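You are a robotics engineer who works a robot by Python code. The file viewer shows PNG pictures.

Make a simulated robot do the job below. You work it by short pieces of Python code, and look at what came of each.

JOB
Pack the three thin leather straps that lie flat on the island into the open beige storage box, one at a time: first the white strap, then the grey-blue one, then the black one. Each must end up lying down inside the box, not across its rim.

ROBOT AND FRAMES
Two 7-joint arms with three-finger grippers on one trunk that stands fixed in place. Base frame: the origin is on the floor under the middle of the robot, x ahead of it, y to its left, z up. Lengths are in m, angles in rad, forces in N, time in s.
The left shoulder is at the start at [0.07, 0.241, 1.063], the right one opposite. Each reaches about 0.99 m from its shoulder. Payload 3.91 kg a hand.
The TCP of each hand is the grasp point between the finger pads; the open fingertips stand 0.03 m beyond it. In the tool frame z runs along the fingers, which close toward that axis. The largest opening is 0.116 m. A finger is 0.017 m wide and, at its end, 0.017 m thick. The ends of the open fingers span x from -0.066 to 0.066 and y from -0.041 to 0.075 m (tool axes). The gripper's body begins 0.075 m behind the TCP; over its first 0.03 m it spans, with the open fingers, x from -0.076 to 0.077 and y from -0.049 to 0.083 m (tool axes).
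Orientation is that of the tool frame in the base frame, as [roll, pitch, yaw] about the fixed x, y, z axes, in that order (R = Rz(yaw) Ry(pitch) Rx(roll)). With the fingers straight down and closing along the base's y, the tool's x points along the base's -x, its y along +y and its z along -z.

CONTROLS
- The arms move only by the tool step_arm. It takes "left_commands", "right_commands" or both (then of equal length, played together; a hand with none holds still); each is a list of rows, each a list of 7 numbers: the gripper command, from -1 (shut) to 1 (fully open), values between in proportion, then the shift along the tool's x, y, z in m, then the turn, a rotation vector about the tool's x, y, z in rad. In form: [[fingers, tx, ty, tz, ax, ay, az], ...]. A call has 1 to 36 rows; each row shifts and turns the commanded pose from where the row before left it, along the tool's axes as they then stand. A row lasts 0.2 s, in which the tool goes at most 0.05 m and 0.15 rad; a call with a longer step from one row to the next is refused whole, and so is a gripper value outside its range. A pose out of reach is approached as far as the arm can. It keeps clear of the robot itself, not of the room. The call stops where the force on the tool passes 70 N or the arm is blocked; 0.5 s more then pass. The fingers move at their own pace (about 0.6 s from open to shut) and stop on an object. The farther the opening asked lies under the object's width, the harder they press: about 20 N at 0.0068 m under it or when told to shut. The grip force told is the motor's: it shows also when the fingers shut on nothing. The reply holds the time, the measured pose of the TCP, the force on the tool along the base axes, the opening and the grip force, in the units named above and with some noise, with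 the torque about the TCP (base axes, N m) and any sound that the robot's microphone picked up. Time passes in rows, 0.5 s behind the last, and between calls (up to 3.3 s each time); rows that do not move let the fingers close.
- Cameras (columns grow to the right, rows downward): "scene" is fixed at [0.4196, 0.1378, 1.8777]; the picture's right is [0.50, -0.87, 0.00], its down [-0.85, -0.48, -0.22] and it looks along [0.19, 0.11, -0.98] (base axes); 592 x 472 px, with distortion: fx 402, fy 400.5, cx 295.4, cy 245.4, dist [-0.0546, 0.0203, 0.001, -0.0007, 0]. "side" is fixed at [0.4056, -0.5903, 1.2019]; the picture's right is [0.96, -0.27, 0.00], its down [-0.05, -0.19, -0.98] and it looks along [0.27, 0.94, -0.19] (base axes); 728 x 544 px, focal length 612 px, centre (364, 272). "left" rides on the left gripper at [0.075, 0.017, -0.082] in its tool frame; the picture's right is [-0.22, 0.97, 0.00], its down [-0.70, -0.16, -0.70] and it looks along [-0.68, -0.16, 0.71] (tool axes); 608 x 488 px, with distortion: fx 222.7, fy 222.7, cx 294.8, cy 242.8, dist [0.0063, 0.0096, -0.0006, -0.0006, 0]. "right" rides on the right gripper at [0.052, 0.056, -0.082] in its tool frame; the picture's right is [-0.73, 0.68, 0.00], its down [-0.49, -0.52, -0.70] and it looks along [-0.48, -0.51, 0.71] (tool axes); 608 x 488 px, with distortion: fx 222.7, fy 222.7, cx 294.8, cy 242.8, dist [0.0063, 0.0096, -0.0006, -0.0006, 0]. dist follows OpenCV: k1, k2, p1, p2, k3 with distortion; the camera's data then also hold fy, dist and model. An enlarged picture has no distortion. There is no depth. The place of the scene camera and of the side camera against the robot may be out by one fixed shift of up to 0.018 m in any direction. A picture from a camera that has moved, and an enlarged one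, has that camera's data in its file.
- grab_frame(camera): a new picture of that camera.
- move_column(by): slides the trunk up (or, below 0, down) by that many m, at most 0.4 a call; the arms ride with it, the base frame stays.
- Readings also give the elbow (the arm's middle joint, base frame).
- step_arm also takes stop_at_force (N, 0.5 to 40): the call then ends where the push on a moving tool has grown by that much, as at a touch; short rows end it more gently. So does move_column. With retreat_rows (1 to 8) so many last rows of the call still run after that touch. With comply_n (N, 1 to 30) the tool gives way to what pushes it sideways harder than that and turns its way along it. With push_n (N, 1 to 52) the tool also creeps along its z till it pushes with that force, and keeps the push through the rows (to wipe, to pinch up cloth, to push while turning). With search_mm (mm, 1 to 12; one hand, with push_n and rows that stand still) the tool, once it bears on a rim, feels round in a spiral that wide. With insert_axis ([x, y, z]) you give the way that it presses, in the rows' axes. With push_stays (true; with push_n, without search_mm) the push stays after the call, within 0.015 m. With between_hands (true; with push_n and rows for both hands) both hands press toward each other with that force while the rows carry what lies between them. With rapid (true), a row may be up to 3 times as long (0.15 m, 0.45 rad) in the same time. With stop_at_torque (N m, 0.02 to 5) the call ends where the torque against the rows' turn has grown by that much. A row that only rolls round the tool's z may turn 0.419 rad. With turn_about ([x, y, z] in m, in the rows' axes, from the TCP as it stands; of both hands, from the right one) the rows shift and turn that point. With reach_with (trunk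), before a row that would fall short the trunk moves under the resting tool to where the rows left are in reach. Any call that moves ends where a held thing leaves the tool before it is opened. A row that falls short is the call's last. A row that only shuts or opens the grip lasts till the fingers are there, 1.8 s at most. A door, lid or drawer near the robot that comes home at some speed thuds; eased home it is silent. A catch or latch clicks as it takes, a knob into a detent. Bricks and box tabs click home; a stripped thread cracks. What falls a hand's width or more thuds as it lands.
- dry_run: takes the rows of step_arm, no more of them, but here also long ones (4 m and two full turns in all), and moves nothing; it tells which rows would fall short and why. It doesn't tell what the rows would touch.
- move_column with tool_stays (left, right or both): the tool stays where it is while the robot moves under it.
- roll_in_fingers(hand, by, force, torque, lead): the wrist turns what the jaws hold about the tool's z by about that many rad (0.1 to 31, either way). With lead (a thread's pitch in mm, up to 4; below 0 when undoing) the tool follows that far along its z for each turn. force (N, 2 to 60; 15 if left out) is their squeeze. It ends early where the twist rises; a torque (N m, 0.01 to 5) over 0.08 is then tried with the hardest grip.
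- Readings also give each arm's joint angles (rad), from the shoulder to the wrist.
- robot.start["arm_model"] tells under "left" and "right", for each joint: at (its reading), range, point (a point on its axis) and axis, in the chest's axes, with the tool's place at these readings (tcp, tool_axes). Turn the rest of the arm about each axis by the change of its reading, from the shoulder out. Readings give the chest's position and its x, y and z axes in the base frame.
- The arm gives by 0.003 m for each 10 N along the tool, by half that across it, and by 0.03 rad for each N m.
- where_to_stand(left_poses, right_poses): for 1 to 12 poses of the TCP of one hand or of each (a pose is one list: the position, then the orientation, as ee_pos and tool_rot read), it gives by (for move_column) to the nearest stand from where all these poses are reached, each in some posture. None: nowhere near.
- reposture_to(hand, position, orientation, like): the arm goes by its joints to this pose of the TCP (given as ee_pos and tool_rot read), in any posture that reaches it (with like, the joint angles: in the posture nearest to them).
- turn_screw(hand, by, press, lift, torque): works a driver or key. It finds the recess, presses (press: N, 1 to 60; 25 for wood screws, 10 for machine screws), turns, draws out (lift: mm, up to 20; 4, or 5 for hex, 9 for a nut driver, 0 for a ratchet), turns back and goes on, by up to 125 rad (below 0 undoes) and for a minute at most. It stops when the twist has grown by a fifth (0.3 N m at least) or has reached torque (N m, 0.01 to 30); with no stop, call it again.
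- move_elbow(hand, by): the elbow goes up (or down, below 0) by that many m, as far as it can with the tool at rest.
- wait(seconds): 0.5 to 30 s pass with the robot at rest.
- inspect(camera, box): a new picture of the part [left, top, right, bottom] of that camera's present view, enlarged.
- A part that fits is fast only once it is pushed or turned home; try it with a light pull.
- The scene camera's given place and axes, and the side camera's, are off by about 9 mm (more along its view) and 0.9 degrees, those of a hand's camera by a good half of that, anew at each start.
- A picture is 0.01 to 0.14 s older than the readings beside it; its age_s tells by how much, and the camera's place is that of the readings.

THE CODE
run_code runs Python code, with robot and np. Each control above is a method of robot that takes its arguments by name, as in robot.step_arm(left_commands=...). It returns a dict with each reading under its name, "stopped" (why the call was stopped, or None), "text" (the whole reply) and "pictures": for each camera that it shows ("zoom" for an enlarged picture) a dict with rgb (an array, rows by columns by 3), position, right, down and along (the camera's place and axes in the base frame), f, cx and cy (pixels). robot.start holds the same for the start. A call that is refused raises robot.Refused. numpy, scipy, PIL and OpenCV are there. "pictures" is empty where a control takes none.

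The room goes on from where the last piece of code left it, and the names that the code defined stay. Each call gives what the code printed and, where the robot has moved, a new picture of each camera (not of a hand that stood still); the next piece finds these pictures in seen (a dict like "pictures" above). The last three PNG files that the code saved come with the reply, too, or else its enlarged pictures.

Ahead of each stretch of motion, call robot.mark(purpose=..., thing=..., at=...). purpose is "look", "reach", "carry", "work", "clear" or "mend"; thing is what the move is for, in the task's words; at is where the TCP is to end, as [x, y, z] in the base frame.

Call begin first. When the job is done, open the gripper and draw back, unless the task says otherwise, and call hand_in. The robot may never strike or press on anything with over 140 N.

Request:
begin()

```text
The code runs in /workdir/runs/start0.
time: 0.0
left_ee_pos: [0.5632, 0.4363, 1.2583]
left_tool_rot: [-3.14, 0.0, -3.14]
left_wrist_force: [-0.7, -0.7, -0.1]
left_moment: [0.02, 0.0, 0.03]
left_grip_width: 0.1159
left_grip_force: 0.0
left_joint angles: [2.84, 0.066, -0.436, 1.148, 0.778, -2.086, 0.283]
left_elbow: [0.2036, 0.2789, 1.4055]
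right_ee_pos: [0.4336, -0.0338, 1.2729]
right_tool_rot: [3.141, 0.0, -3.141]
right_wrist_force: [0.0, 0.6, -0.1]
right_moment: [-0.01, -0.02, 0.02]
right_grip_width: 0.116
right_grip_force: 0.1
right_joint angles: [2.663, 0.393, 1.285, 1.496, 1.703, 2.311, -2.902]
right_elbow: [0.2417, -0.3546, 1.371]
trunk travel left (down, up): [-0.6, 0.24]
chest position: [0.0036, 0.0007, 1.0631]
chest axes: [[1.0, 0.0004, -0.0033], [-0.0004, 1.0, -0.0007], [0.0033, 0.0007, 1.0]]
at 0 s; pictures: scene, right, left, side
```

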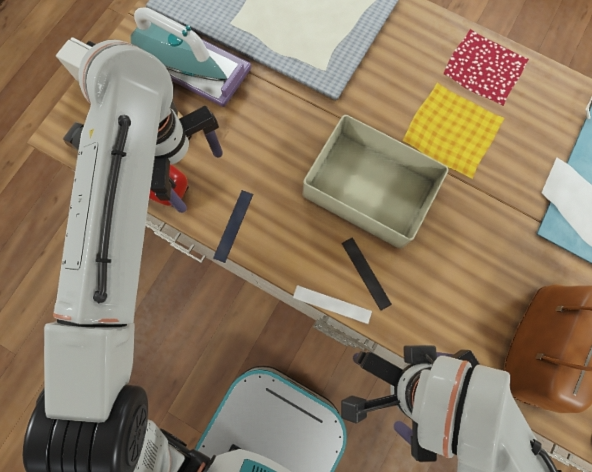

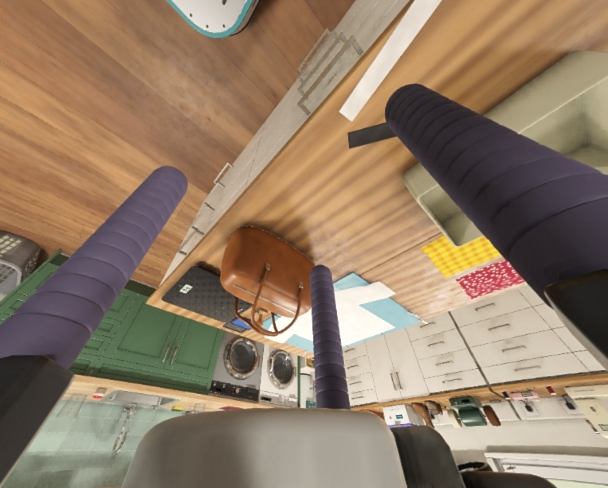

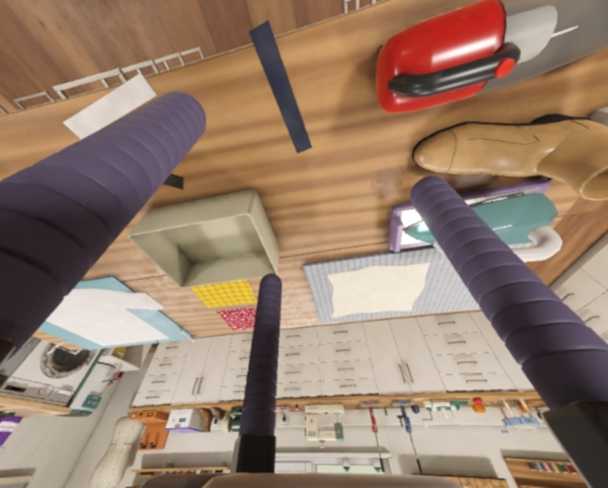

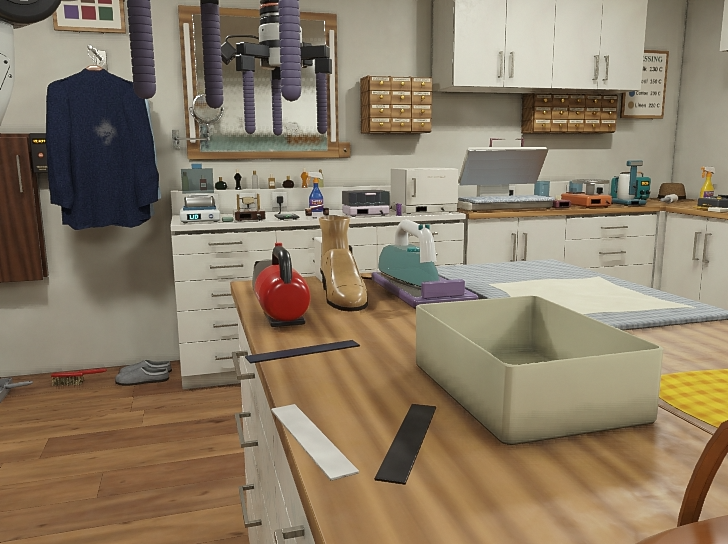

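```python
import pprint
s=robot.start
for k,v in s.items():
    if k=='pictures':
        for c,p in v.items():
            print(c,{a:b for a,b in p.items() if a!='rgb'})
    elif k!='text': print(k,v)
r1=robot.inspect(camera='scene',box=[190,170,410,345])
r2=robot.inspect(camera='side',box=[220,300,480,500])
r3=robot.inspect(camera='scene',box=[280,95,480,260])
```

```text
stopped None
time 0.0
left_ee_pos [0.5632, 0.4363, 1.2583]
left_tool_rot [-3.14, 0.0, -3.14]
left_wrist_force [-0.7, -0.7, -0.1]
left_moment [0.02, 0.0, 0.03]
left_grip_width 0.1159
left_grip_force 0.0
left_joint angles [2.84, 0.066, -0.436, 1.148, 0.778, -2.086, 0.283]
left_elbow [0.2036, 0.2789, 1.4055]
right_ee_pos [0.4336, -0.0338, 1.2729]
right_tool_rot [3.141, 0.0, -3.141]
right_wrist_force [0.0, 0.6, -0.1]
right_moment [-0.01, -0.02, 0.02]
right_grip_width 0.116
right_grip_force 0.1
right_joint angles [2.663, 0.393, 1.285, 1.496, 1.703, 2.311, -2.902]
right_elbow [0.2417, -0.3546, 1.371]
trunk travel left (down, up) [-0.6, 0.24]
chest position [0.0036, 0.0007, 1.0631]
chest axes [[1.0, 0.0004, -0.0033], [-0.0004, 1.0, -0.0007], [0.0033, 0.0007, 1.0]]
scene {'position': array([0.4196, 0.1378, 1.8777]), 'right': array([ 0.4968, -0.8679,  0.    ]), 'down': array([-0.8466, -0.4846, -0.2199]), 'along': array([ 0.1908,  0.1092, -0.9755]), 'f': 402.0, 'cx': 295.4, 'cy': 245.4, 'fy': 400.5, 'dist': array([-0.0546,  0.0203,  0.001 , -0.0007,  0.    ]), 'model': 'radial', 'age_s': 0.067}
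right {'position': array([0.3812, 0.0222, 1.3556]), 'right': array([ 0.731 ,  0.6823, -0.0023]), 'down': array([ 0.4892, -0.5217,  0.699 ]), 'along': array([ 0.4757, -0.5121, -0.7152]), 'f': 222.7, 'cx': 294.8, 'cy': 242.8, 'fy': 222.7, 'dist': array([ 0.0063,  0.0096, -0.0006, -0.0006,  0.    ]), 'model': 'radial', 'age_s': 0.047}
left {'position': array([0.4875, 0.4535, 1.3409]), 'right': array([ 0.2229,  0.9749, -0.001 ]), 'down': array([ 0.697 , -0.1587,  0.6993]), 'along': array([ 0.6815, -0.1567, -0.7148]), 'f': 222.7, 'cx': 294.8, 'cy': 242.8, 'fy': 222.7, 'dist': array([ 0.0063,  0.0096, -0.0006, -0.0006,  0.    ]), 'model': 'radial', 'age_s': 0.027}
side {'position': array([ 0.4056, -0.5903,  1.2019]), 'right': array([ 0.9615, -0.2748,  0.    ]), 'down': array([-0.0533, -0.1864, -0.981 ]), 'along': array([ 0.2696,  0.9433, -0.1938]), 'f': 611.8, 'cx': 364.0, 'cy': 272.0, 'age_s': 0.084}
arm_model {'left': {'at': [2.84052, 0.06597, -0.43563, 1.14773, 0.77911, -2.08532, 0.28257], 'range': [[-1.15192, 2.96706], [-0.40143, 2.56563], [-2.56563, 2.56563], [0.03491, 2.51327], [-2.86234, 2.86234], [-2.86234, 2.86234], [-3.00197, 3.00197]], 'point': [[0.0665, 0.1643, 0.0007], [0.0665, 0.2403, 0.0008], [0.099, 0.2475, 0.1067], [0.2027, 0.2781, 0.3443], [0.3126, 0.3257, 0.3922], [0.552, 0.4347, 0.4253], [0.5524, 0.4347, 0.3703]], 'axis': [[0.0, -1.0, -0.0007], [-0.956, -0.0002, 0.2934], [-0.2927, -0.0653, -0.954], [-0.421, 0.9046, 0.0672], [-0.903, -0.4109, -0.1252], [-0.2444, -0.8319, 0.4982], [-0.0069, -0.0004, 1.0]], 'slides': [False, False, False, False, False, False, False], 'tcp': [0.5536, 0.4347, 0.2004], 'tool_axes': [[-1.0, -0.0006, -0.0069], [-0.0006, 1.0, 0.0004], [0.0069, 0.0004, -1.0]]}, 'right': {'at': [2.66355, 0.39218, 1.28491, 1.49627, 1.70309, 2.31047, -2.90301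], 'range': [[-1.15192, 2.96706], [-0.40143, 2.56563], [-2.56563, 2.56563], [0.03491, 2.51327], [-2.86234, 2.86234], [-2.86234, 2.86234], [-3.00197, 3.00197]], 'point': [[0.0665, -0.1658, 0.0005], [0.0665, -0.2417, 0.0004], [0.1134, -0.2842, 0.0917], [0.2364, -0.3545, 0.311], [0.3051, -0.2624, 0.3694], [0.424, -0.0356, 0.4379], [0.4243, -0.0355, 0.3829]], 'axis': [[0.0, -1.0, -0.0007], [0.8895, 0.0003, -0.457], [0.4223, -0.3827, 0.8217], [-0.8041, 0.2602, 0.5345], [0.4487, 0.8555, 0.2585], [-0.2022, 0.8419, -0.5003], [0.0052, 0.001, -1.0]], 'slides': [False, False, False, False, False, False, False], 'tcp': [0.4252, -0.0353, 0.2129], 'tool_axes': [[-1.0, -0.0001, -0.0052], [-0.0001, 1.0, 0.001], [0.0052, 0.001, -1.0]]}}
at 0 s; pictures: 002_zoom.png, 003_zoom.png, 004_zoom.png
```

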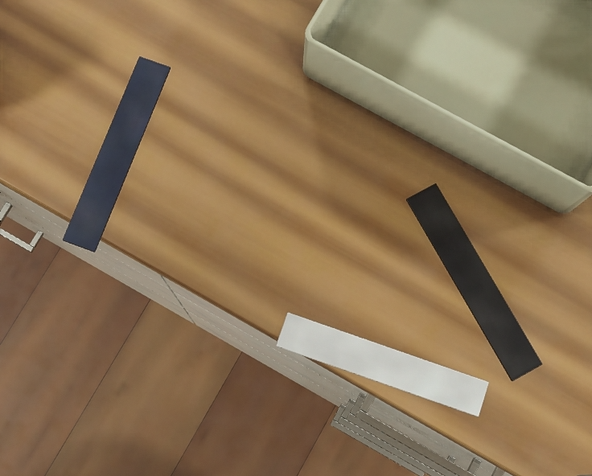

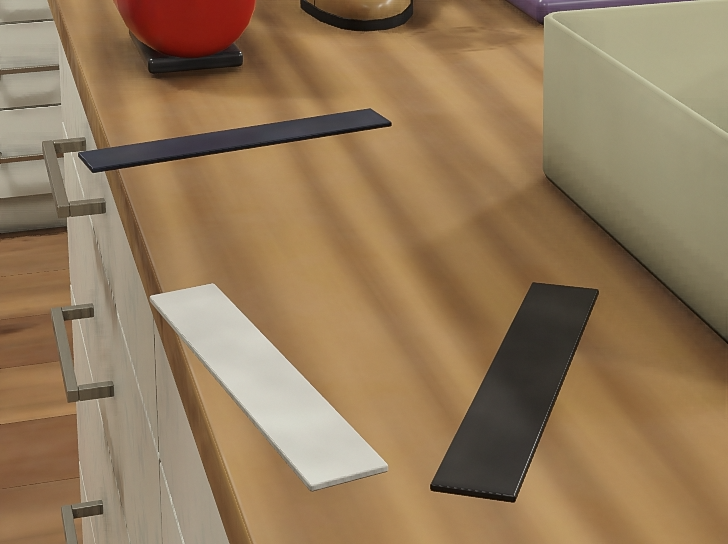

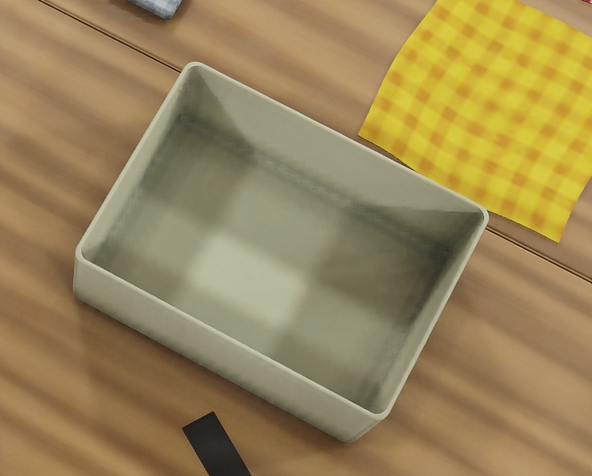

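```python
import cv2
from scipy.spatial.transform import Rotation as Rot
from PIL import Image
np.set_printoptions(precision=4,suppress=True)
def ray(p,uv):
    K=np.array([[p['f'],0,p['cx']],[0,p.get('fy',p['f']),p['cy']],[0,0,1]])
    d=np.array(p.get('dist',np.zeros(5)),float)
    x,y=cv2.undistortPoints(np.array([[uv]],float),K,d)[0,0]
    v=x*np.array(p['right'])+y*np.array(p['down'])+np.array(p['along'])
    return np.array(p['position']),v/np.linalg.norm(v)
def proj(p,X):
    K=np.array([[p['f'],0,p['cx']],[0,p.get('fy',p['f']),p['cy']],[0,0,1]])
    d=np.array(p.get('dist',np.zeros(5)),float)
    M=np.array([p['right'],p['down'],p['along']])
    c=(np.atleast_2d(X)-np.array(p['position']))@M.T
    return cv2.projectPoints(c.astype(float),np.zeros(3),np.zeros(3),K,d)[0][:,0]
def tri(*obs):
    A=np.zeros((3,3));b=np.zeros(3);rs=[ray(*o) for o in obs]
    for o,v in rs:
        M=np.eye(3)-np.outer(v,v);A+=M;b+=M@o
    X=np.linalg.solve(A,b)
    return X,np.array([np.linalg.norm(np.cross(X-o,v)) for o,v in rs])
def onz(p,uv,z):
    o,v=ray(p,uv);return o+v*(z-o[2])/v[2]
z1=r1['pictures']['zoom'];z2=r2['pictures']['zoom'];z3=r3['pictures']['zoom']
P0=s['pictures']
for z in(z1,z2,z3):print({a:b for a,b in z.items() if a!='rgb'})
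pts={'w':[((288,313),(213,283)),((276,346),(150,296)),((480,416),(311,486)),((489,382),(388,466))],
'b':[((140,57),(371,109)),((63,240),(79,153)),((95,251),(92,168)),((170,68),(391,122))],
'k':[((436,184),(599,289)),((406,199),(533,282)),((512,380),(431,486)),((542,364),(516,496))]}
for k,l in pts.items():
    for a,b in l: print(k,*tri((z1,a),(z2,b)))
for a,b in [((192,62),(534,296)),((76,252),(416,306)),((383,419),(510,368)),((489,213),(662,348))]:
    print('box',*tri((z3,a),(P0['side'],b)))
```

```text
{'position': array([0.4196, 0.1378, 1.8777]), 'right': array([ 0.4968, -0.8679,  0.    ]), 'down': array([-0.8466, -0.4846, -0.2199]), 'along': array([ 0.1908,  0.1092, -0.9755]), 'f': 1074.4, 'cx': 283.2, 'cy': 205.3, 'age_s': 0.067}
{'position': array([ 0.4056, -0.5903,  1.2019]), 'right': array([ 0.9615, -0.2748,  0.    ]), 'down': array([-0.0533, -0.1864, -0.981 ]), 'along': array([ 0.2696,  0.9433, -0.1938]), 'f': 1664.2, 'cx': 402.1, 'cy': -76.2, 'age_s': 0.084}
{'position': array([0.4196, 0.1378, 1.8777]), 'right': array([ 0.4968, -0.8679,  0.    ]), 'down': array([-0.8466, -0.4846, -0.2199]), 'along': array([ 0.1908,  0.1092, -0.9755]), 'f': 1134.5, 'cx': 52.2, 'cy': 434.5, 'age_s': 0.067}
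w [0.5303 0.1956 0.8607] [0.0005 0.0005]
w [0.4977 0.19   0.8601] [0.0005 0.0005]
w [ 0.5353 -0.0069  0.8597] [0. 0.]
w [0.5679 0.     0.8594] [0.0006 0.0006]
b [0.6803 0.4513 0.8616] [0.0011 0.0011]
b [0.4838 0.4189 0.86  ] [0.0004 0.0004]
b [0.4893 0.3862 0.8609] [0.0003 0.0003]
b [0.6853 0.4191 0.862 ] [0.0012 0.0012]
k [0.7125 0.1325 0.8618] [0.0018 0.0018]
k [0.6846 0.1508 0.8613] [0.0015 0.0015]
k [ 0.5804 -0.018   0.8585] [0.0006 0.0006]
k [ 0.6084 -0.0358  0.8595] [0.0015 0.0015]
box [0.9589 0.3012 0.9606] [0.0012 0.0012]
box [0.7487 0.3033 0.9581] [0.0009 0.0009]
box [0.7498 0.0073 0.9567] [0.0013 0.0013]
box [0.9599 0.0085 0.9609] [0.0022 0.0022]
at 0 s; pictures: none, as the robot has not moved
```

```python
a1=robot.inspect(camera='side',box=[120,30,340,150])
a2=robot.inspect(camera='side',box=[300,430,430,510])
a3=robot.inspect(camera='side',box=[235,325,375,430])
```

```text
at 0 s; pictures: 005_zoom.png, 006_zoom.png, 007_zoom.png
```

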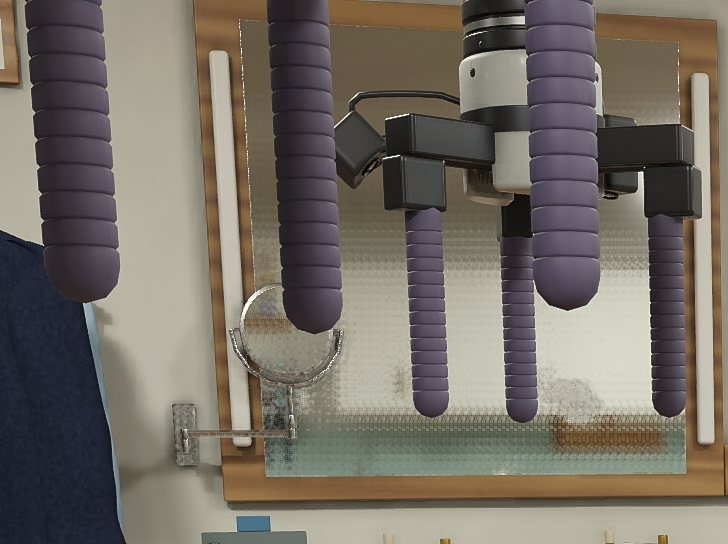

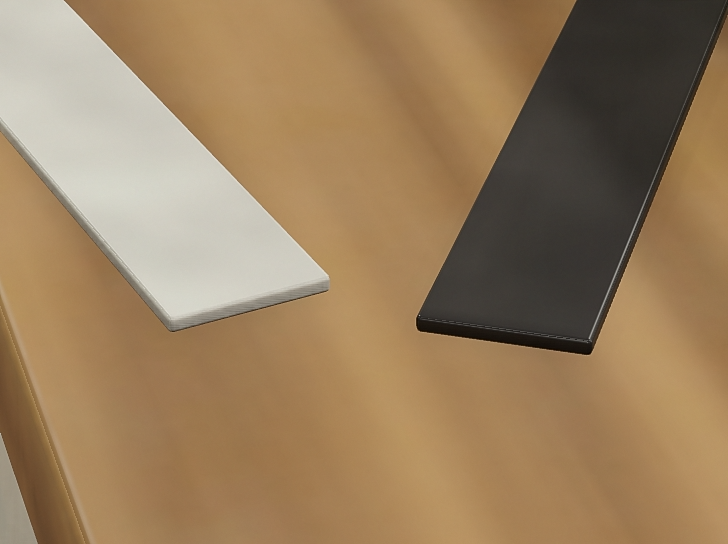

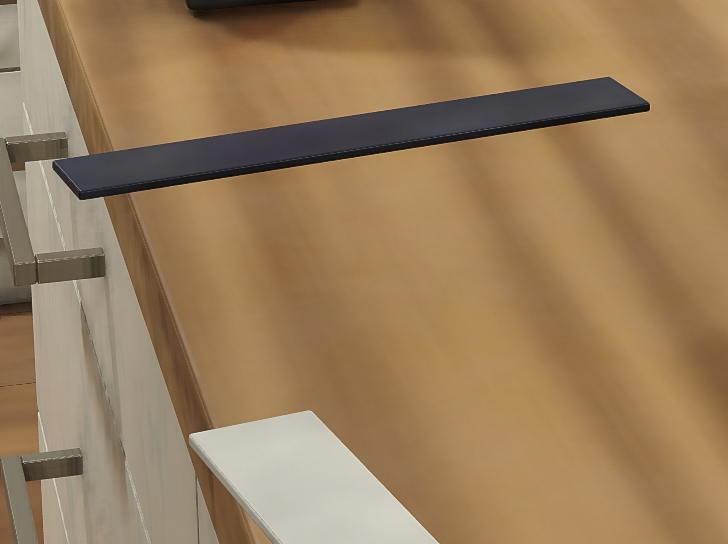

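```python
b1=robot.inspect(camera='left',box=[190,5,390,165])
b2=robot.inspect(camera='right',box=[280,0,480,160])
b3=robot.inspect(camera='left',box=[40,60,320,300])
```

```text
at 0 s; pictures: 008_zoom.png, 009_zoom.png, 010_zoom.png
```

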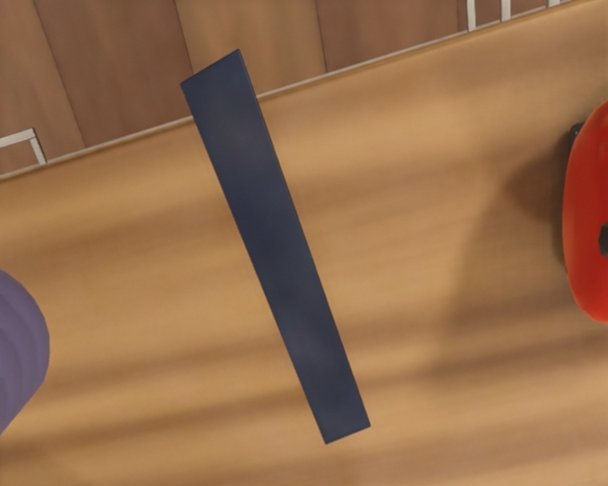

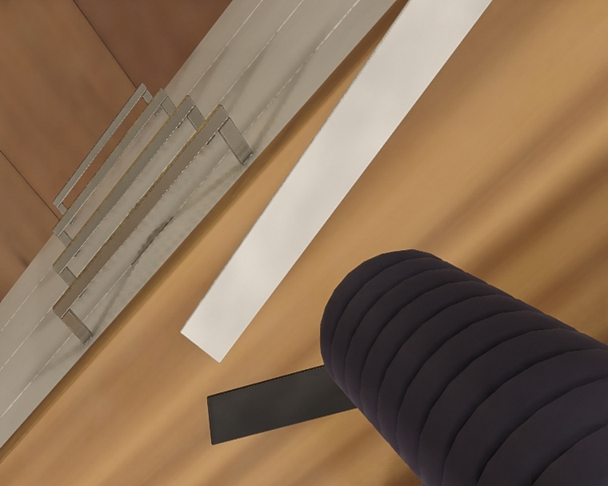

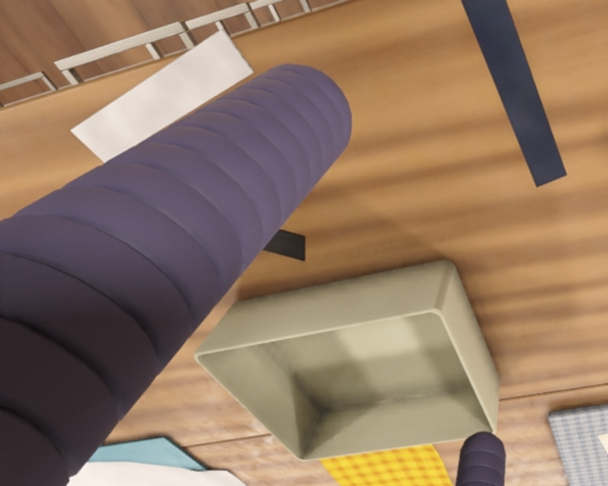

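```python
def pose_of(r,h): return np.array(r[h+'_ee_pos']),Rot.from_euler('xyz',r[h+'_tool_rot']).as_matrix()
RF=0.0085
def fingers(p,R,w):
    Rr=w/2+RF
    out=[]
    for a in (90,210,330):
        c=np.array([Rr*np.cos(np.radians(a)),Rr*np.sin(np.radians(a)),0])
        out.append((p+R@(c+[0,0,0.03-RF]),p+R@(c+[0,0,-0.07])))
    return out
def sil(cam,A,B,rad=RF,n=14,L=1.0):
    # silhouette points of capsule with tip centre A, root B
    o=np.array(cam['position']);ax=(A-B)/np.linalg.norm(A-B);pts=[]
    for t in np.linspace(0.08,L,n):
        C=A+(B-A)*t;d=C-o;dp=d-ax*(d@ax);D=np.linalg.norm(dp);u=dp/D;v=np.cross(ax,u)
        for sg in(1,-1):
            nn=-u*rad/D+sg*v*np.sqrt(1-(rad/D)**2);pts.append((C+rad*nn,nn))
    d=A-o;D=np.linalg.norm(d);u=d/D;e1=np.cross(u,ax);e1/=np.linalg.norm(e1);e2=np.cross(u,e1)
    for a in np.linspace(0,2*np.pi,40,endpoint=False):
        nn=-u*rad/D+(np.cos(a)*e1+np.sin(a)*e2)*np.sqrt(1-(rad/D)**2)
        if nn@ax>0: pts.append((A+rad*nn,nn))
    return np.array([p for p,_ in pts]),np.array([n for _,n in pts])
def overlay(cam,ptsl,fn,sc=2):
    im=cv2.resize(np.ascontiguousarray(cam['rgb']),None,fx=sc,fy=sc,interpolation=cv2.INTER_CUBIC)
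    for P in ptsl:
        for u,v in proj(cam,P):
            if abs(u)<5000 and abs(v)<5000: cv2.circle(im,(int(round((u+.5)*sc-.5)),int(round((v+.5)*sc-.5))),2,(0,255,0),-1)
    Image.fromarray(im).save(fn)
FL=fingers(*pose_of(s,'left'),0.116);FR=fingers(*pose_of(s,'right'),0.116)
za=a1['pictures']['zoom']
overlay(P0['left'],[sil(P0['left'],*f)[0] for f in FL],'o1.png')
overlay(za,[sil(za,*f)[0] for f in FL+FR],'o2.png',1)
overlay(P0['scene'],[sil(P0['scene'],*f)[0] for f in FL+FR],'o3.png')
```

```text
at 0 s; pictures: o1.png, o2.png, o3.png
```

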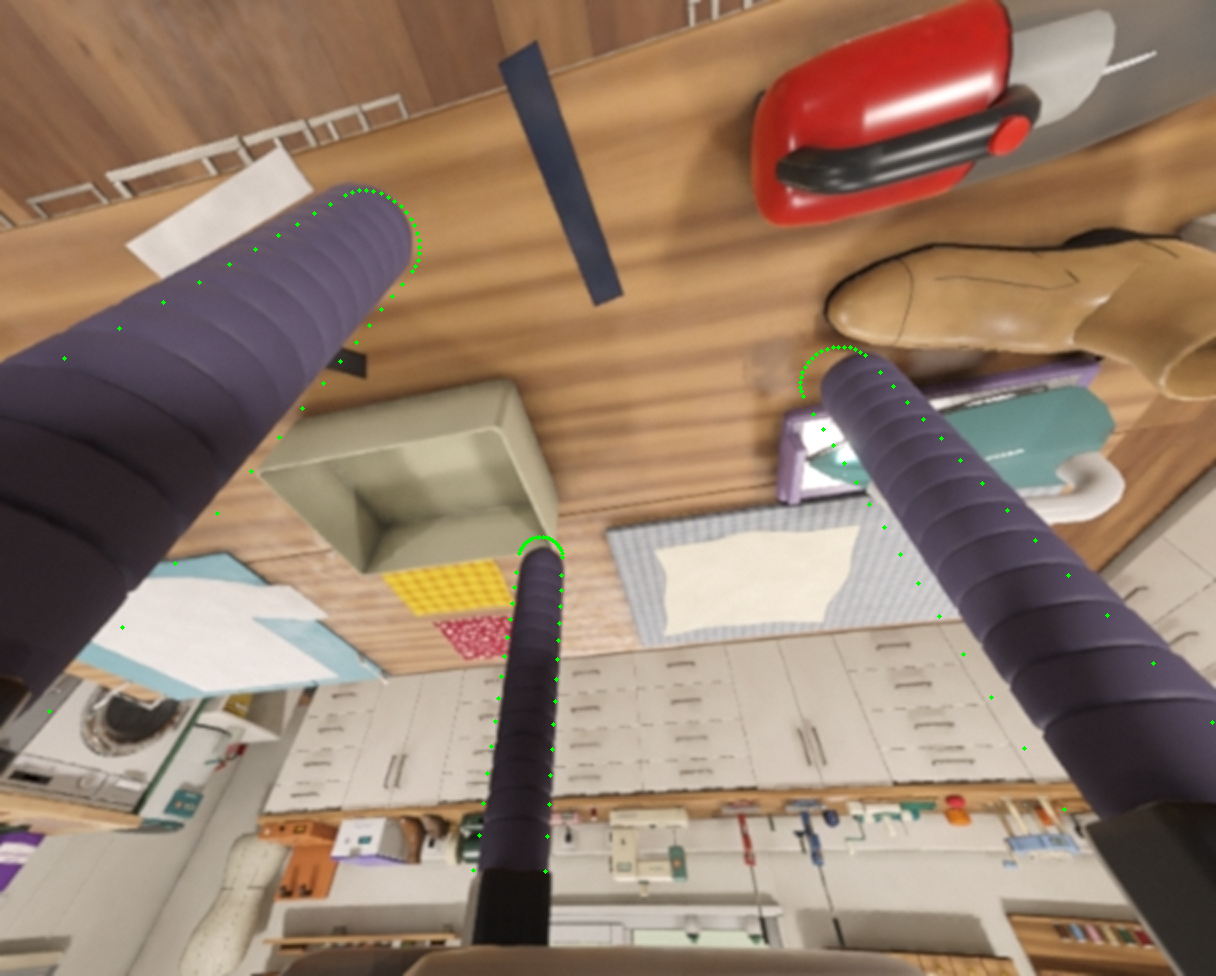

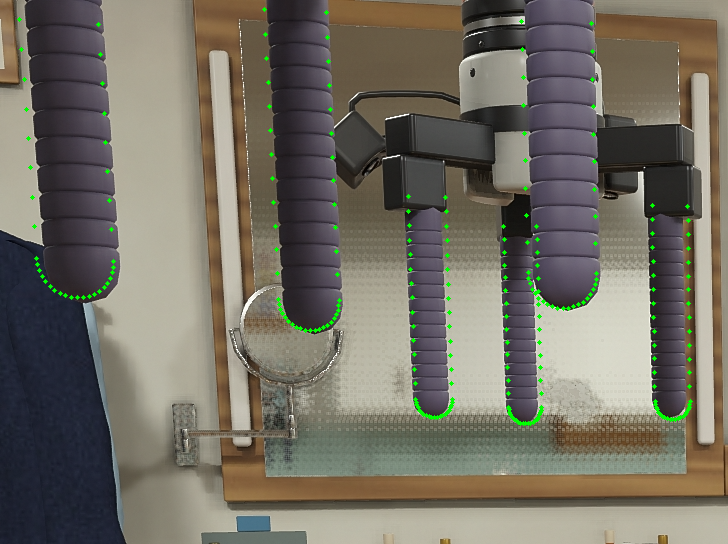

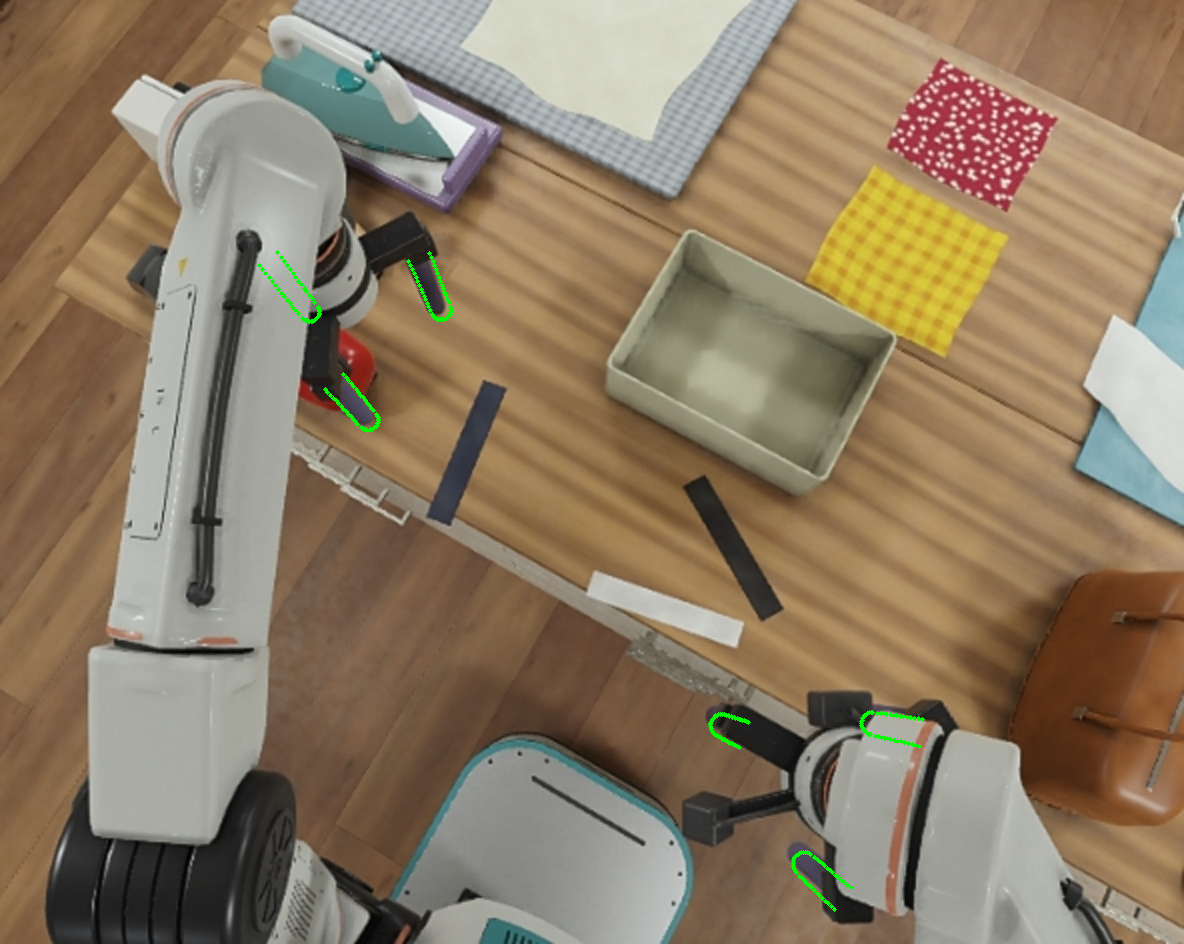

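```python
from scipy.optimize import least_squares
from scipy.ndimage import map_coordinates, gaussian_filter, gaussian_filter1d
def corr(cam,d):
    M=np.array([cam['right'],cam['down'],cam['along']]).T
    U,_,Vt=np.linalg.svd(M);M=U@Vt
    M2=M@Rot.from_rotvec(d[3:]).as_matrix()
    c=dict(cam);c['position']=np.array(cam['position'])+M@d[:3]
    c['right'],c['down'],c['along']=M2.T
    return c
def rays(cam,UV):
    K=np.array([[cam['f'],0,cam['cx']],[0,cam.get('fy',cam['f']),cam['cy']],[0,0,1]])
    xy=cv2.undistortPoints(np.array(UV,float)[:,None,:],K,np.array(cam.get('dist',np.zeros(5)),float))[:,0]
    v=xy[:,:1]*cam['right']+xy[:,1:]*cam['down']+cam['along']
    return v/np.linalg.norm(v,axis=1,keepdims=True)
def edge_search(cam,P,N,rng,thr=4,kind=None):
    im=cam['rgb'].astype(float);H,W=im.shape[:2]
    uv=proj(cam,P);uv2=proj(cam,P+N*1e-4);n=uv2-uv;n/=np.linalg.norm(n,axis=1,keepdims=True)
    t=np.arange(-rng-4,rng+4.01,0.25);out=[];idx=[]
    for i,(p,q) in enumerate(zip(uv,n)):
        S=p+t[:,None]*q;tn=np.array([-q[1],q[0]])
        if S[:,0].min()<1 or S[:,1].min()<1 or S[:,0].max()>W-2 or S[:,1].max()>H-2: continue
        pr=sum(np.stack([map_coordinates(im[:,:,c],[S[:,1]+k*tn[1],S[:,0]+k*tn[0]],order=1) for c in range(3)],1) for k in(-1,0,1))/3
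        g=np.linalg.norm(gaussian_filter1d(pr,3,axis=0,order=1),axis=1)*4
        if kind=='finger':
            ins=np.roll(pr,12,axis=0);outs=np.roll(pr,-12,axis=0)
            ok=(ins[:,2]>ins[:,1]+1)&(ins[:,0]>ins[:,1]-4)&(ins.max(1)<165)&~((outs[:,2]>outs[:,1]+3)&(outs[:,0]>outs[:,1]-4)&(outs.max(1)<165))
            g=g*ok
        g[np.abs(t)>rng]=0;j=g.argmax()
        if g[j]>thr and g[j-1]>0 and g[j+1]>0: out.append(S[j]);idx.append(i)
    return np.array(out).reshape(-1,2),np.array(idx,int)
def cap_res(cam,UV,A,B,rad):
    v=rays(cam,UV);o=cam['position'];ax=(B-A)/np.linalg.norm(B-A);w=A-o
    b=v@ax;t=(b*(v@w)-ax@w)/(1-b*b);t=np.maximum(t,0)
    C=A+t[:,None]*ax-o;d=np.linalg.norm(np.cross(C,v),axis=1)
    return d-rad
def strap_edges(q,L,W,z,n=12):
    c=np.array([q[0],q[1],z]);u=np.array([np.cos(q[2]),np.sin(q[2]),0]);v=np.array([-u[1],u[0],0]);E=[]
    for sg in(1,-1):
        E.append((c+sg*v*W/2,u,sg*v,np.linspace(-L/2+.008,L/2-.008,n)))
        E.append((c+sg*u*L/2,v,sg*u,np.linspace(-W/2+.006,W/2-.006,5)))
    return E
TH=0.003
def edge_z(cam,c,nrm):  # silhouette is the lower edge on a side that faces the camera
    return c-np.array([0,0,TH]) if (np.array(cam['position'])-c)@nrm>0 else c
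def line_res(cam,UV,c,u):
    v=rays(cam,UV);w=c-cam['position'];n=np.cross(v,u);n/=np.linalg.norm(n,axis=1,keepdims=True)
    return n@w
zr=robot.inspect(camera='scene',box=[330,330,450,450])['pictures']['zoom']
zl=robot.inspect(camera='scene',box=[130,100,250,220])['pictures']['zoom']
# manual seeds for hand cameras
zb1=b1['pictures']['zoom'];zb2=b2['pictures']['zoom'];zb3=b3['pictures']['zoom']
for uv in [(181,85),(239,50),(370,426),(325,444)]: print('b',onz(zb1,uv,0.8605))
for uv in [(181,332),(220,362),(208,397),(212,444)]: print('r',onz(zb2,uv,0.8605))
for uv in [(71,130),(222,29),(253,72),(305,237),(304,261)]: print('l',onz(zb3,uv,0.8605))
for uv in [(196,355),(441,310),(302,459)]: print('box',onz(zb3,uv,0.959))
```

```text
b [0.4834 0.381  0.8605]
b [0.4777 0.4142 0.8605]
b [0.6771 0.4466 0.8605]
b [0.6824 0.4133 0.8605]
r [ 0.5279 -0.0087  0.8605]
r [ 0.5606 -0.0023  0.8605]
r [ 0.5724 -0.0212  0.8605]
r [ 0.6    -0.0389  0.8605]
l [ 0.5269 -0.0174  0.8605]
l [0.4906 0.1811 0.8605]
l [0.524  0.1869 0.8605]
l [0.6798 0.1414 0.8605]
l [0.7076 0.1226 0.8605]
box [0.7441 0.0017 0.959 ]
box [0.7461 0.297  0.959 ]
box [0.9551 0.0031 0.959 ]
at 0 s; pictures: 011_zoom.png, 012_zoom.png
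```

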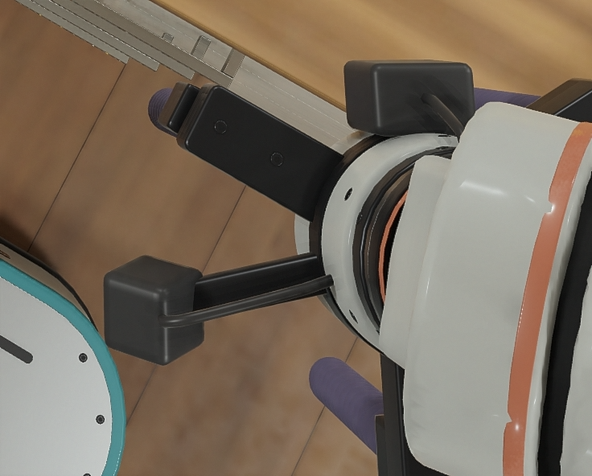

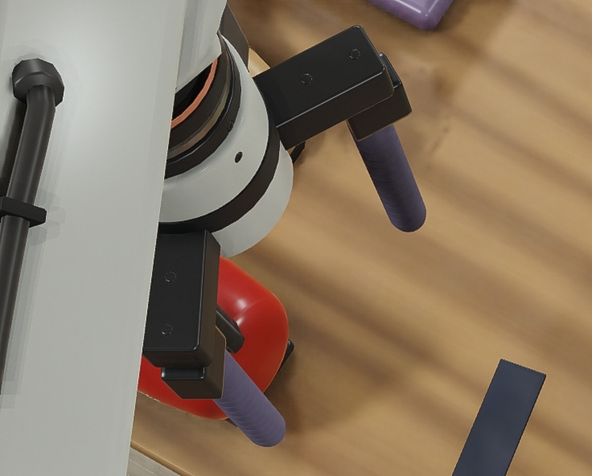

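```python
CN=['scene','side','left','right']
x0=dict(cam={c:np.zeros(6) for c in CN},z=0.8605,L=0.2,W=0.033,rad=0.0082,
 st={'w':np.array([0.533,0.0947,np.radians(100.8)]),'b':np.array([0.5846,0.419,np.radians(189.4)]),'k':np.array([0.6465,0.0574,np.radians(238.3)])})
def pack(x): return np.concatenate([x['cam'][c] for c in CN]+[[x['z'],x['L'],x['W'],x['rad']]]+[x['st'][k] for k in 'wbk'])
def unpack(v): return dict(cam={c:v[6*i:6*i+6] for i,c in enumerate(CN)},z=v[24],L=v[25],W=v[26],rad=v[27],st={k:v[28+3*i:31+3*i] for i,k in enumerate('wbk')})
# manual corner seeds: (camname,pic,strap,uv)
seeds=[('scene',z1,k,a) for k,l in pts.items() for a,b in l]+[('side',z2,k,b) for k,l in pts.items() for a,b in l]
seeds+=[('left',zb1,'b',uv) for uv in [(181,85),(239,50),(370,426),(325,444)]]
seeds+=[('right',zb2,'w',(181,332)),('right',zb2,'w',(220,362)),('right',zb2,'k',(208,397)),('right',zb2,'k',(212,444))]
seeds+=[('left',zb3,'w',uv) for uv in [(71,130),(222,29),(253,72)]]+[('left',zb3,'k',(305,237)),('left',zb3,'k',(304,261))]
def corners(q,L,W,z):
    c=np.array([q[0],q[1],z]);u=np.array([np.cos(q[2]),np.sin(q[2]),0]);v=np.array([-u[1],u[0],0])
    return np.array([c+a*u*L/2+b*v*W/2 for a,b in((1,1),(1,-1),(-1,-1),(-1,1))])
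seedi=[(c,p,k,np.array(uv,float),np.linalg.norm(corners(x0['st'][k],.2,.033,.8605)-onz(p,uv,.8605),axis=1).argmin()) for c,p,k,uv in seeds]
fing_pics=[('left',P0['left'],FL,[0,1,2],22,0.9),('right',P0['right'],FR,[0,1,2],22,0.9),('side',za,FL+FR,range(6),12,0.85),('scene',zl,FL,[1,2],18,0.8),('scene',zr,FR,[2],25,0.5)]
print([proj(zl,f[0]) for f in FL],[proj(zr,f[0]) for f in FR])
def collect_f(x,scale=1):
    O=[]
    for c,p,F,ii,rng,Lf in fing_pics:
        cam=corr(p,x['cam'][c])
        for i in ii:
            P,N=sil(cam,*F[i],rad=x['rad'],L=Lf);uv,_=edge_search(cam,P,N,max(3,rng*scale),kind='finger')
            if len(uv):O.append((c,p,F[i],uv))
    return O
strap_pics=[('scene',z1,'wbk'),('side',z2,'wbk'),('left',zb1,'b'),('right',zb2,'wk'),('left',zb3,'w')]
def collect_s(x):
    O=[]
    for c,p,ks in strap_pics:
        cam=corr(p,x['cam'][c])
        for k in ks:
            for j,(e,u,n,t) in enumerate(strap_edges(x['st'][k],x['L'],x['W'],x['z'])):
                e=edge_z(cam,e,n);P=e+t[:,None]*u;uv,_=edge_search(cam,P,np.tile(n,(len(t),1)),4,thr=10)
                if len(uv):O.append((c,p,k,j,uv))
    return O
SIG={'scene':(0.008,0.012),'side':(0.008,0.012),'left':(0.003,0.006),'right':(0.003,0.006)}
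def resid(v,OF,OS,useseed):
    x=unpack(v);R=[];cache={}
    def C(c,p):
        if id(p) not in cache: cache[id(p)]=corr(p,x['cam'][c])
        return cache[id(p)]
    for c in CN: R.append(x['cam'][c][:3]/SIG[c][0]);R.append(x['cam'][c][3:]/SIG[c][1])
    for c,p,f,uv in OF: R.append(cap_res(C(c,p),uv,f[0],f[1],x['rad'])/(0.0006 if c in('left','right') else 0.0015))
    for c,p,k,j,uv in OS:
        cam=C(c,p);e,u,n,t=strap_edges(x['st'][k],x['L'],x['W'],x['z'])[j];R.append(line_res(cam,uv,edge_z(cam,e,n),u)/0.001)
    if useseed:
        for c,p,k,uv,i in seedi:
            cam=C(c,p);X=corners(x['st'][k],x['L'],x['W'],x['z'])[i];R.append(np.cross(X-cam['position'],rays(cam,[uv])[0])/0.001)
    return np.concatenate(R)
x=x0
for it,sc in enumerate((1,0.5,0.2,0.15)):
    OF=collect_f(x,sc);OS=collect_s(x) if it>0 else []
    sol=least_squares(resid,pack(x),args=(OF,OS,it<2),loss='soft_l1',x_scale=0.001);x=unpack(sol.x)
    print(it,np.sqrt(np.mean(sol.fun**2)),len(sol.fun))
pprint.pprint(x)
cl=corr(P0['left'],x['cam']['left']);overlay(cl,[sil(cl,*f,rad=x['rad'])[0] for f in FL]+[corners(x['st'][k],x['L'],x['W'],x['z']) for k in 'wbk'],'o1.png')
cl=corr(P0['right'],x['cam']['right']);overlay(cl,[sil(cl,*f,rad=x['rad'])[0] for f in FR]+[corners(x['st'][k],x['L'],x['W'],x['z']) for k in 'wbk'],'o2.png')
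cl=corr(zl,x['cam']['scene']);overlay(cl,[sil(cl,*f,rad=x['rad'])[0] for f in FL]+[corners(x['st'][k],x['L'],x['W'],x['z']) for k in 'wbk'],'o3.png',1)
```

```text
[array([[156.942 , 220.8836]]), array([[416.3119, 219.4521]]), array([[273.9698, 434.7807]])] [array([[178.0031, 126.2346]]), array([[473.0289, 124.9012]]), array([[341.7369, 401.393 ]])]
0 0.43728704866356705 788
1 0.2818260367551643 1102
2 0.2447616973266188 993
3 0.2453754837079317 993
{'L': np.float64(0.19934497416935748),
 'W': np.float64(0.03336849600725168),
 'cam': {'left': array([-0.0013, -0.004 ,  0.0073, -0.0052, -0.0001, -0.0028]),
         'right': array([ 0.0005,  0.0012,  0.0023, -0.008 , -0.0014, -0.0017]),
         'scene': array([-0.0004,  0.0019, -0.0042, -0.0038,  0.0065,  0.0042]),
         'side': array([-0.0041, -0.0002, -0.0035, -0.0022,  0.0042,  0.0075])},
 'rad': np.float64(0.008365912410728983),
 'st': {'b': array([0.5824, 0.4113, 3.3048]),
        'k': array([0.642 , 0.049 , 4.1538]),
        'w': array([0.5294, 0.0872, 1.7518])},
 'z': np.float64(0.8626377562258953)}
at 0 s; pictures: o1.png, o2.png, o3.png
```

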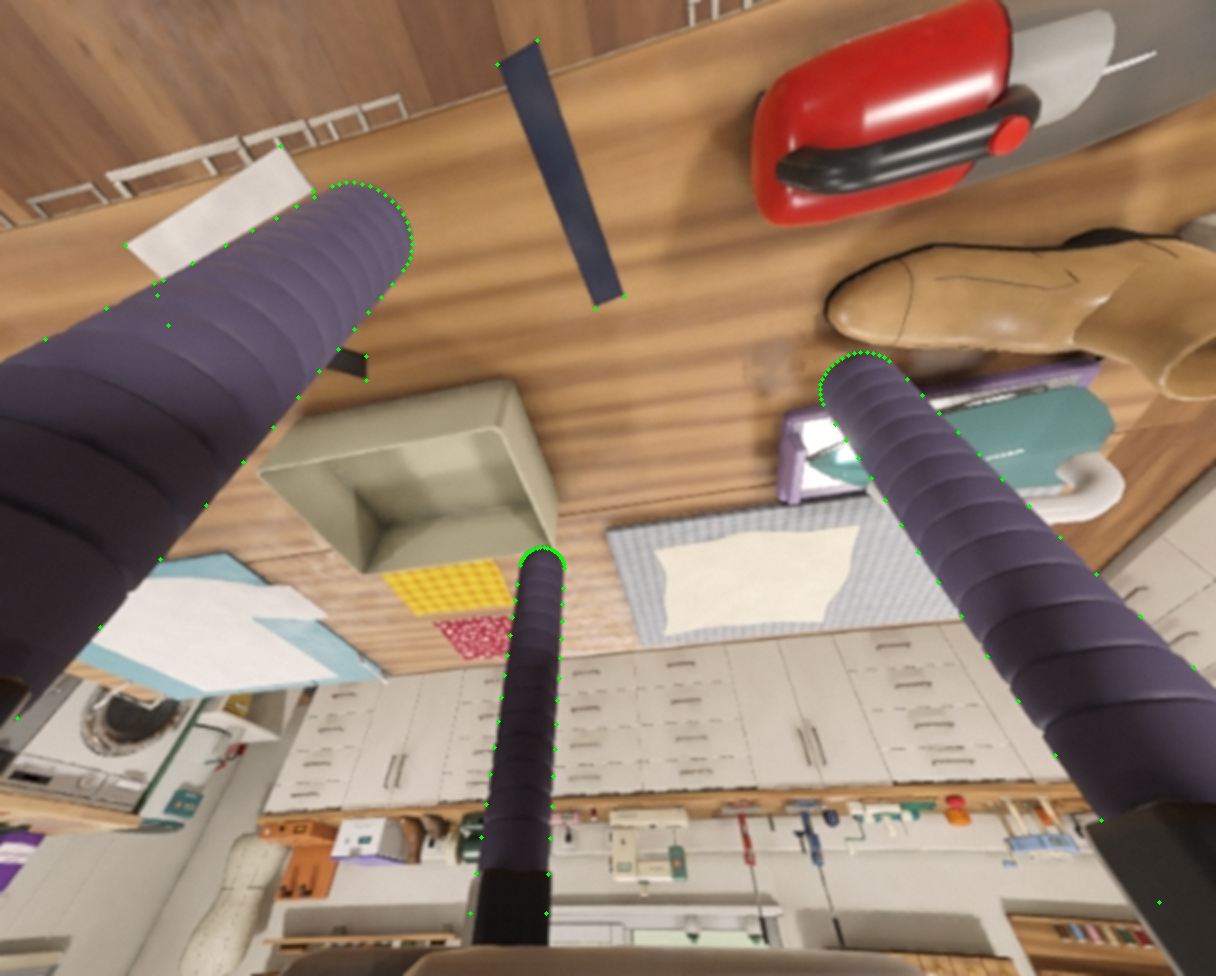

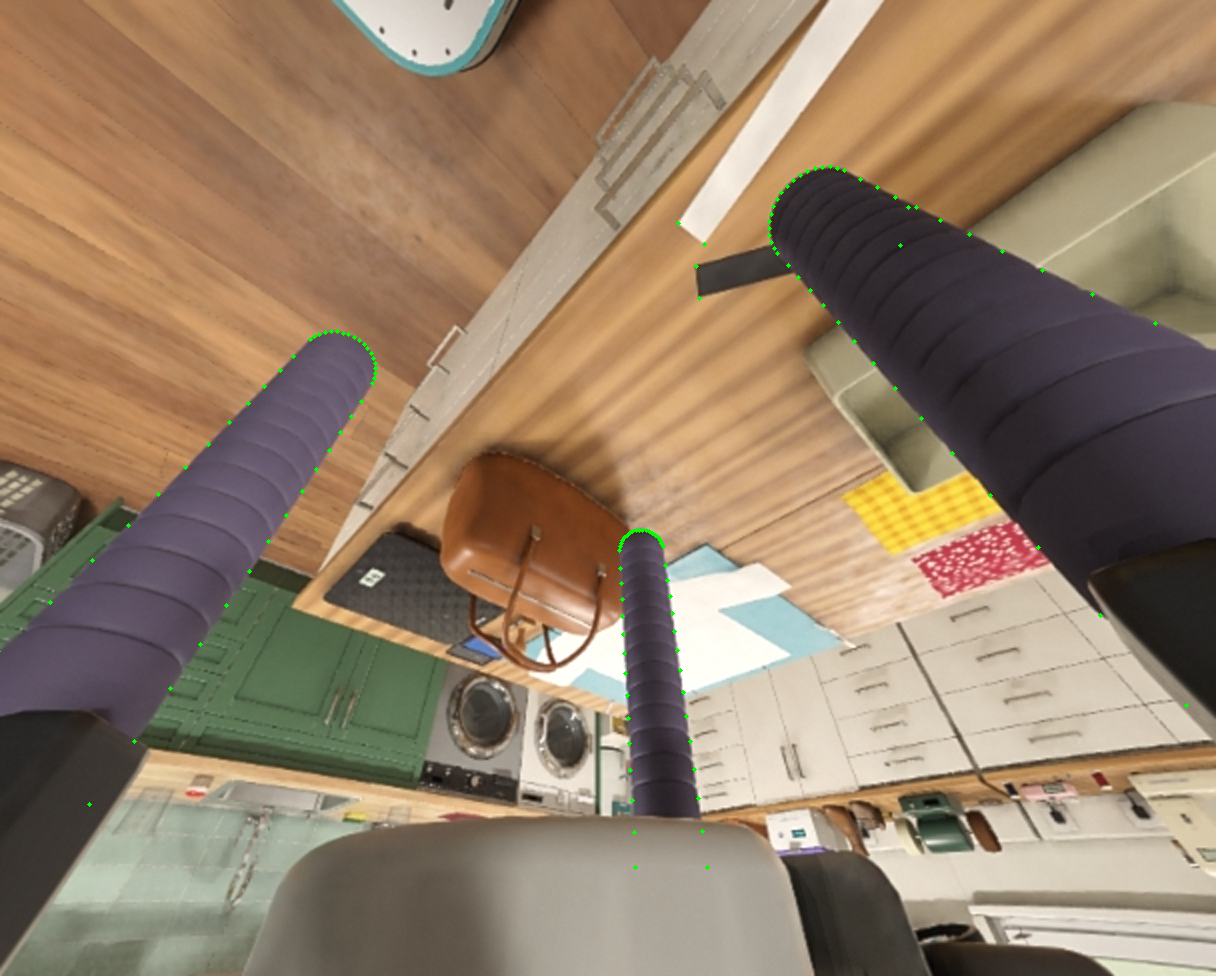

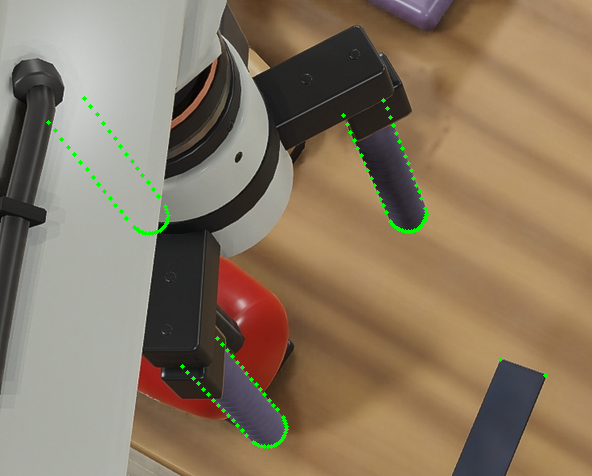

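```python
def CC(p,c): return corr(p,x['cam'][c])
ZT=0.8597
for uv in [(0,181),(190,116),(258,96),(590,2)]: print('edge L',onz(CC(zb1,'left'),uv,ZT-0.003))
for uv in [(0,447),(200,207),(390,2)]: print('edge R',onz(CC(zb2,'right'),uv,ZT-0.003))
for uv in [(0,186),(180,281),(440,418)]: print('edge scene',onz(CC(z1,'scene'),uv,ZT-0.003))
for uv in [(68,0),(118,170),(160,300),(255,540)]: print('edge side',onz(CC(z2,'side'),uv,ZT-0.001))
for a,b in [((192,62),(534,296)),((76,252),(416,306)),((383,419),(510,368)),((489,213),(662,348))]:
    print('box',*tri((CC(z3,'scene'),a),(CC(P0['side'],'side'),b)))
for uv in [(300,121),(400,173),(135,171),(440,318),(200,325),(300,381)]: print('rim inner',onz(CC(z3,'scene'),uv,0.961))
AM=s['arm_model']
CH=np.array(s['chest position']);CA=np.array(s['chest axes']).T
def fk(h,q,ch=None):
    m=AM[h];R=np.eye(3);t=np.zeros(3);P=[]
    for qi,a0,p,a in zip(q,m['at'],m['point'],m['axis']):
        p=np.array(p);P.append(R@p+t);Ri=Rot.from_rotvec(np.array(a)/np.linalg.norm(a)*(qi-a0)).as_matrix()
        t=t+R@(p-Ri@p);R=R@Ri
    c=CH if ch is None else ch
    return c+CA@(R@m['tcp']+t),CA@R@np.array(m['tool_axes']).T,c+np.array(P)@CA.T
for h in('left','right'):
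    print(fk(h,AM[h]['at']))
print(robot.dry_run(left_commands=[[1,0,0,0.3,0,0,0]])['text'])
```

```text
edge L [0.5024 0.2664 0.8567]
edge L [0.5001 0.3786 0.8567]
edge L [0.5005 0.4157 0.8567]
edge L [0.5037 0.5815 0.8567]
edge R [ 0.4955 -0.1509  0.8567]
edge R [0.4903 0.0346 0.8567]
edge R [0.4942 0.1497 0.8567]
edge scene [0.4975 0.4943 0.8567]
edge scene [0.5035 0.2932 0.8567]
edge scene [0.5121 0.0154 0.8567]
edge side [0.5128 0.8288 0.8587]
edge side [0.5026 0.3813 0.8587]
edge side [0.4999 0.1841 0.8587]
edge side [ 0.503  -0.0395  0.8587]
box [0.9571 0.2925 0.9589] [0.0007 0.0007]
box [0.7466 0.295  0.9577] [0.0019 0.0019]
box [ 0.7456 -0.0015  0.9573] [0.0003 0.0003]
box [ 0.9562 -0.0008  0.9602] [0.0005 0.0005]
rim inner [0.953  0.1816 0.961 ]
rim inner [0.9519 0.0828 0.961 ]
rim inner [0.8386 0.2859 0.961 ]
rim inner [ 0.8483 -0.0048  0.961 ]
rim inner [0.7418 0.1703 0.961 ]
rim inner [0.7398 0.0741 0.961 ]
(array([0.5577, 0.4358, 1.2614]), array([[-1.    , -0.001 ,  0.0036],
       [-0.001 ,  1.    , -0.0003],
       [-0.0036, -0.0003, -1.    ]]), array([[0.07  , 0.165 , 1.0635],
       [0.07  , 0.241 , 1.0635],
       [0.1029, 0.2483, 1.1693],
       [0.2073, 0.2791, 1.4065],
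       [0.3174, 0.3268, 1.454 ],
       [0.5568, 0.4359, 1.4863],
       [0.557 , 0.4359, 1.4313]]))
(array([ 0.4295, -0.0343,  1.2746]), array([[-1.    , -0.0005,  0.0019],
       [-0.0005,  1.    ,  0.0003],
       [-0.0019,  0.0003, -1.    ]]), array([[ 0.0702, -0.1651,  1.0635],
       [ 0.0702, -0.241 ,  1.0634],
       [ 0.1174, -0.2834,  1.1546],
       [ 0.2412, -0.3535,  1.3736],
       [ 0.31  , -0.2613,  1.4317],
       [ 0.4291, -0.0344,  1.4996],
       [ 0.4292, -0.0344,  1.4446]]))
every row is in reach
at 0 s; pictures: scene, side
```

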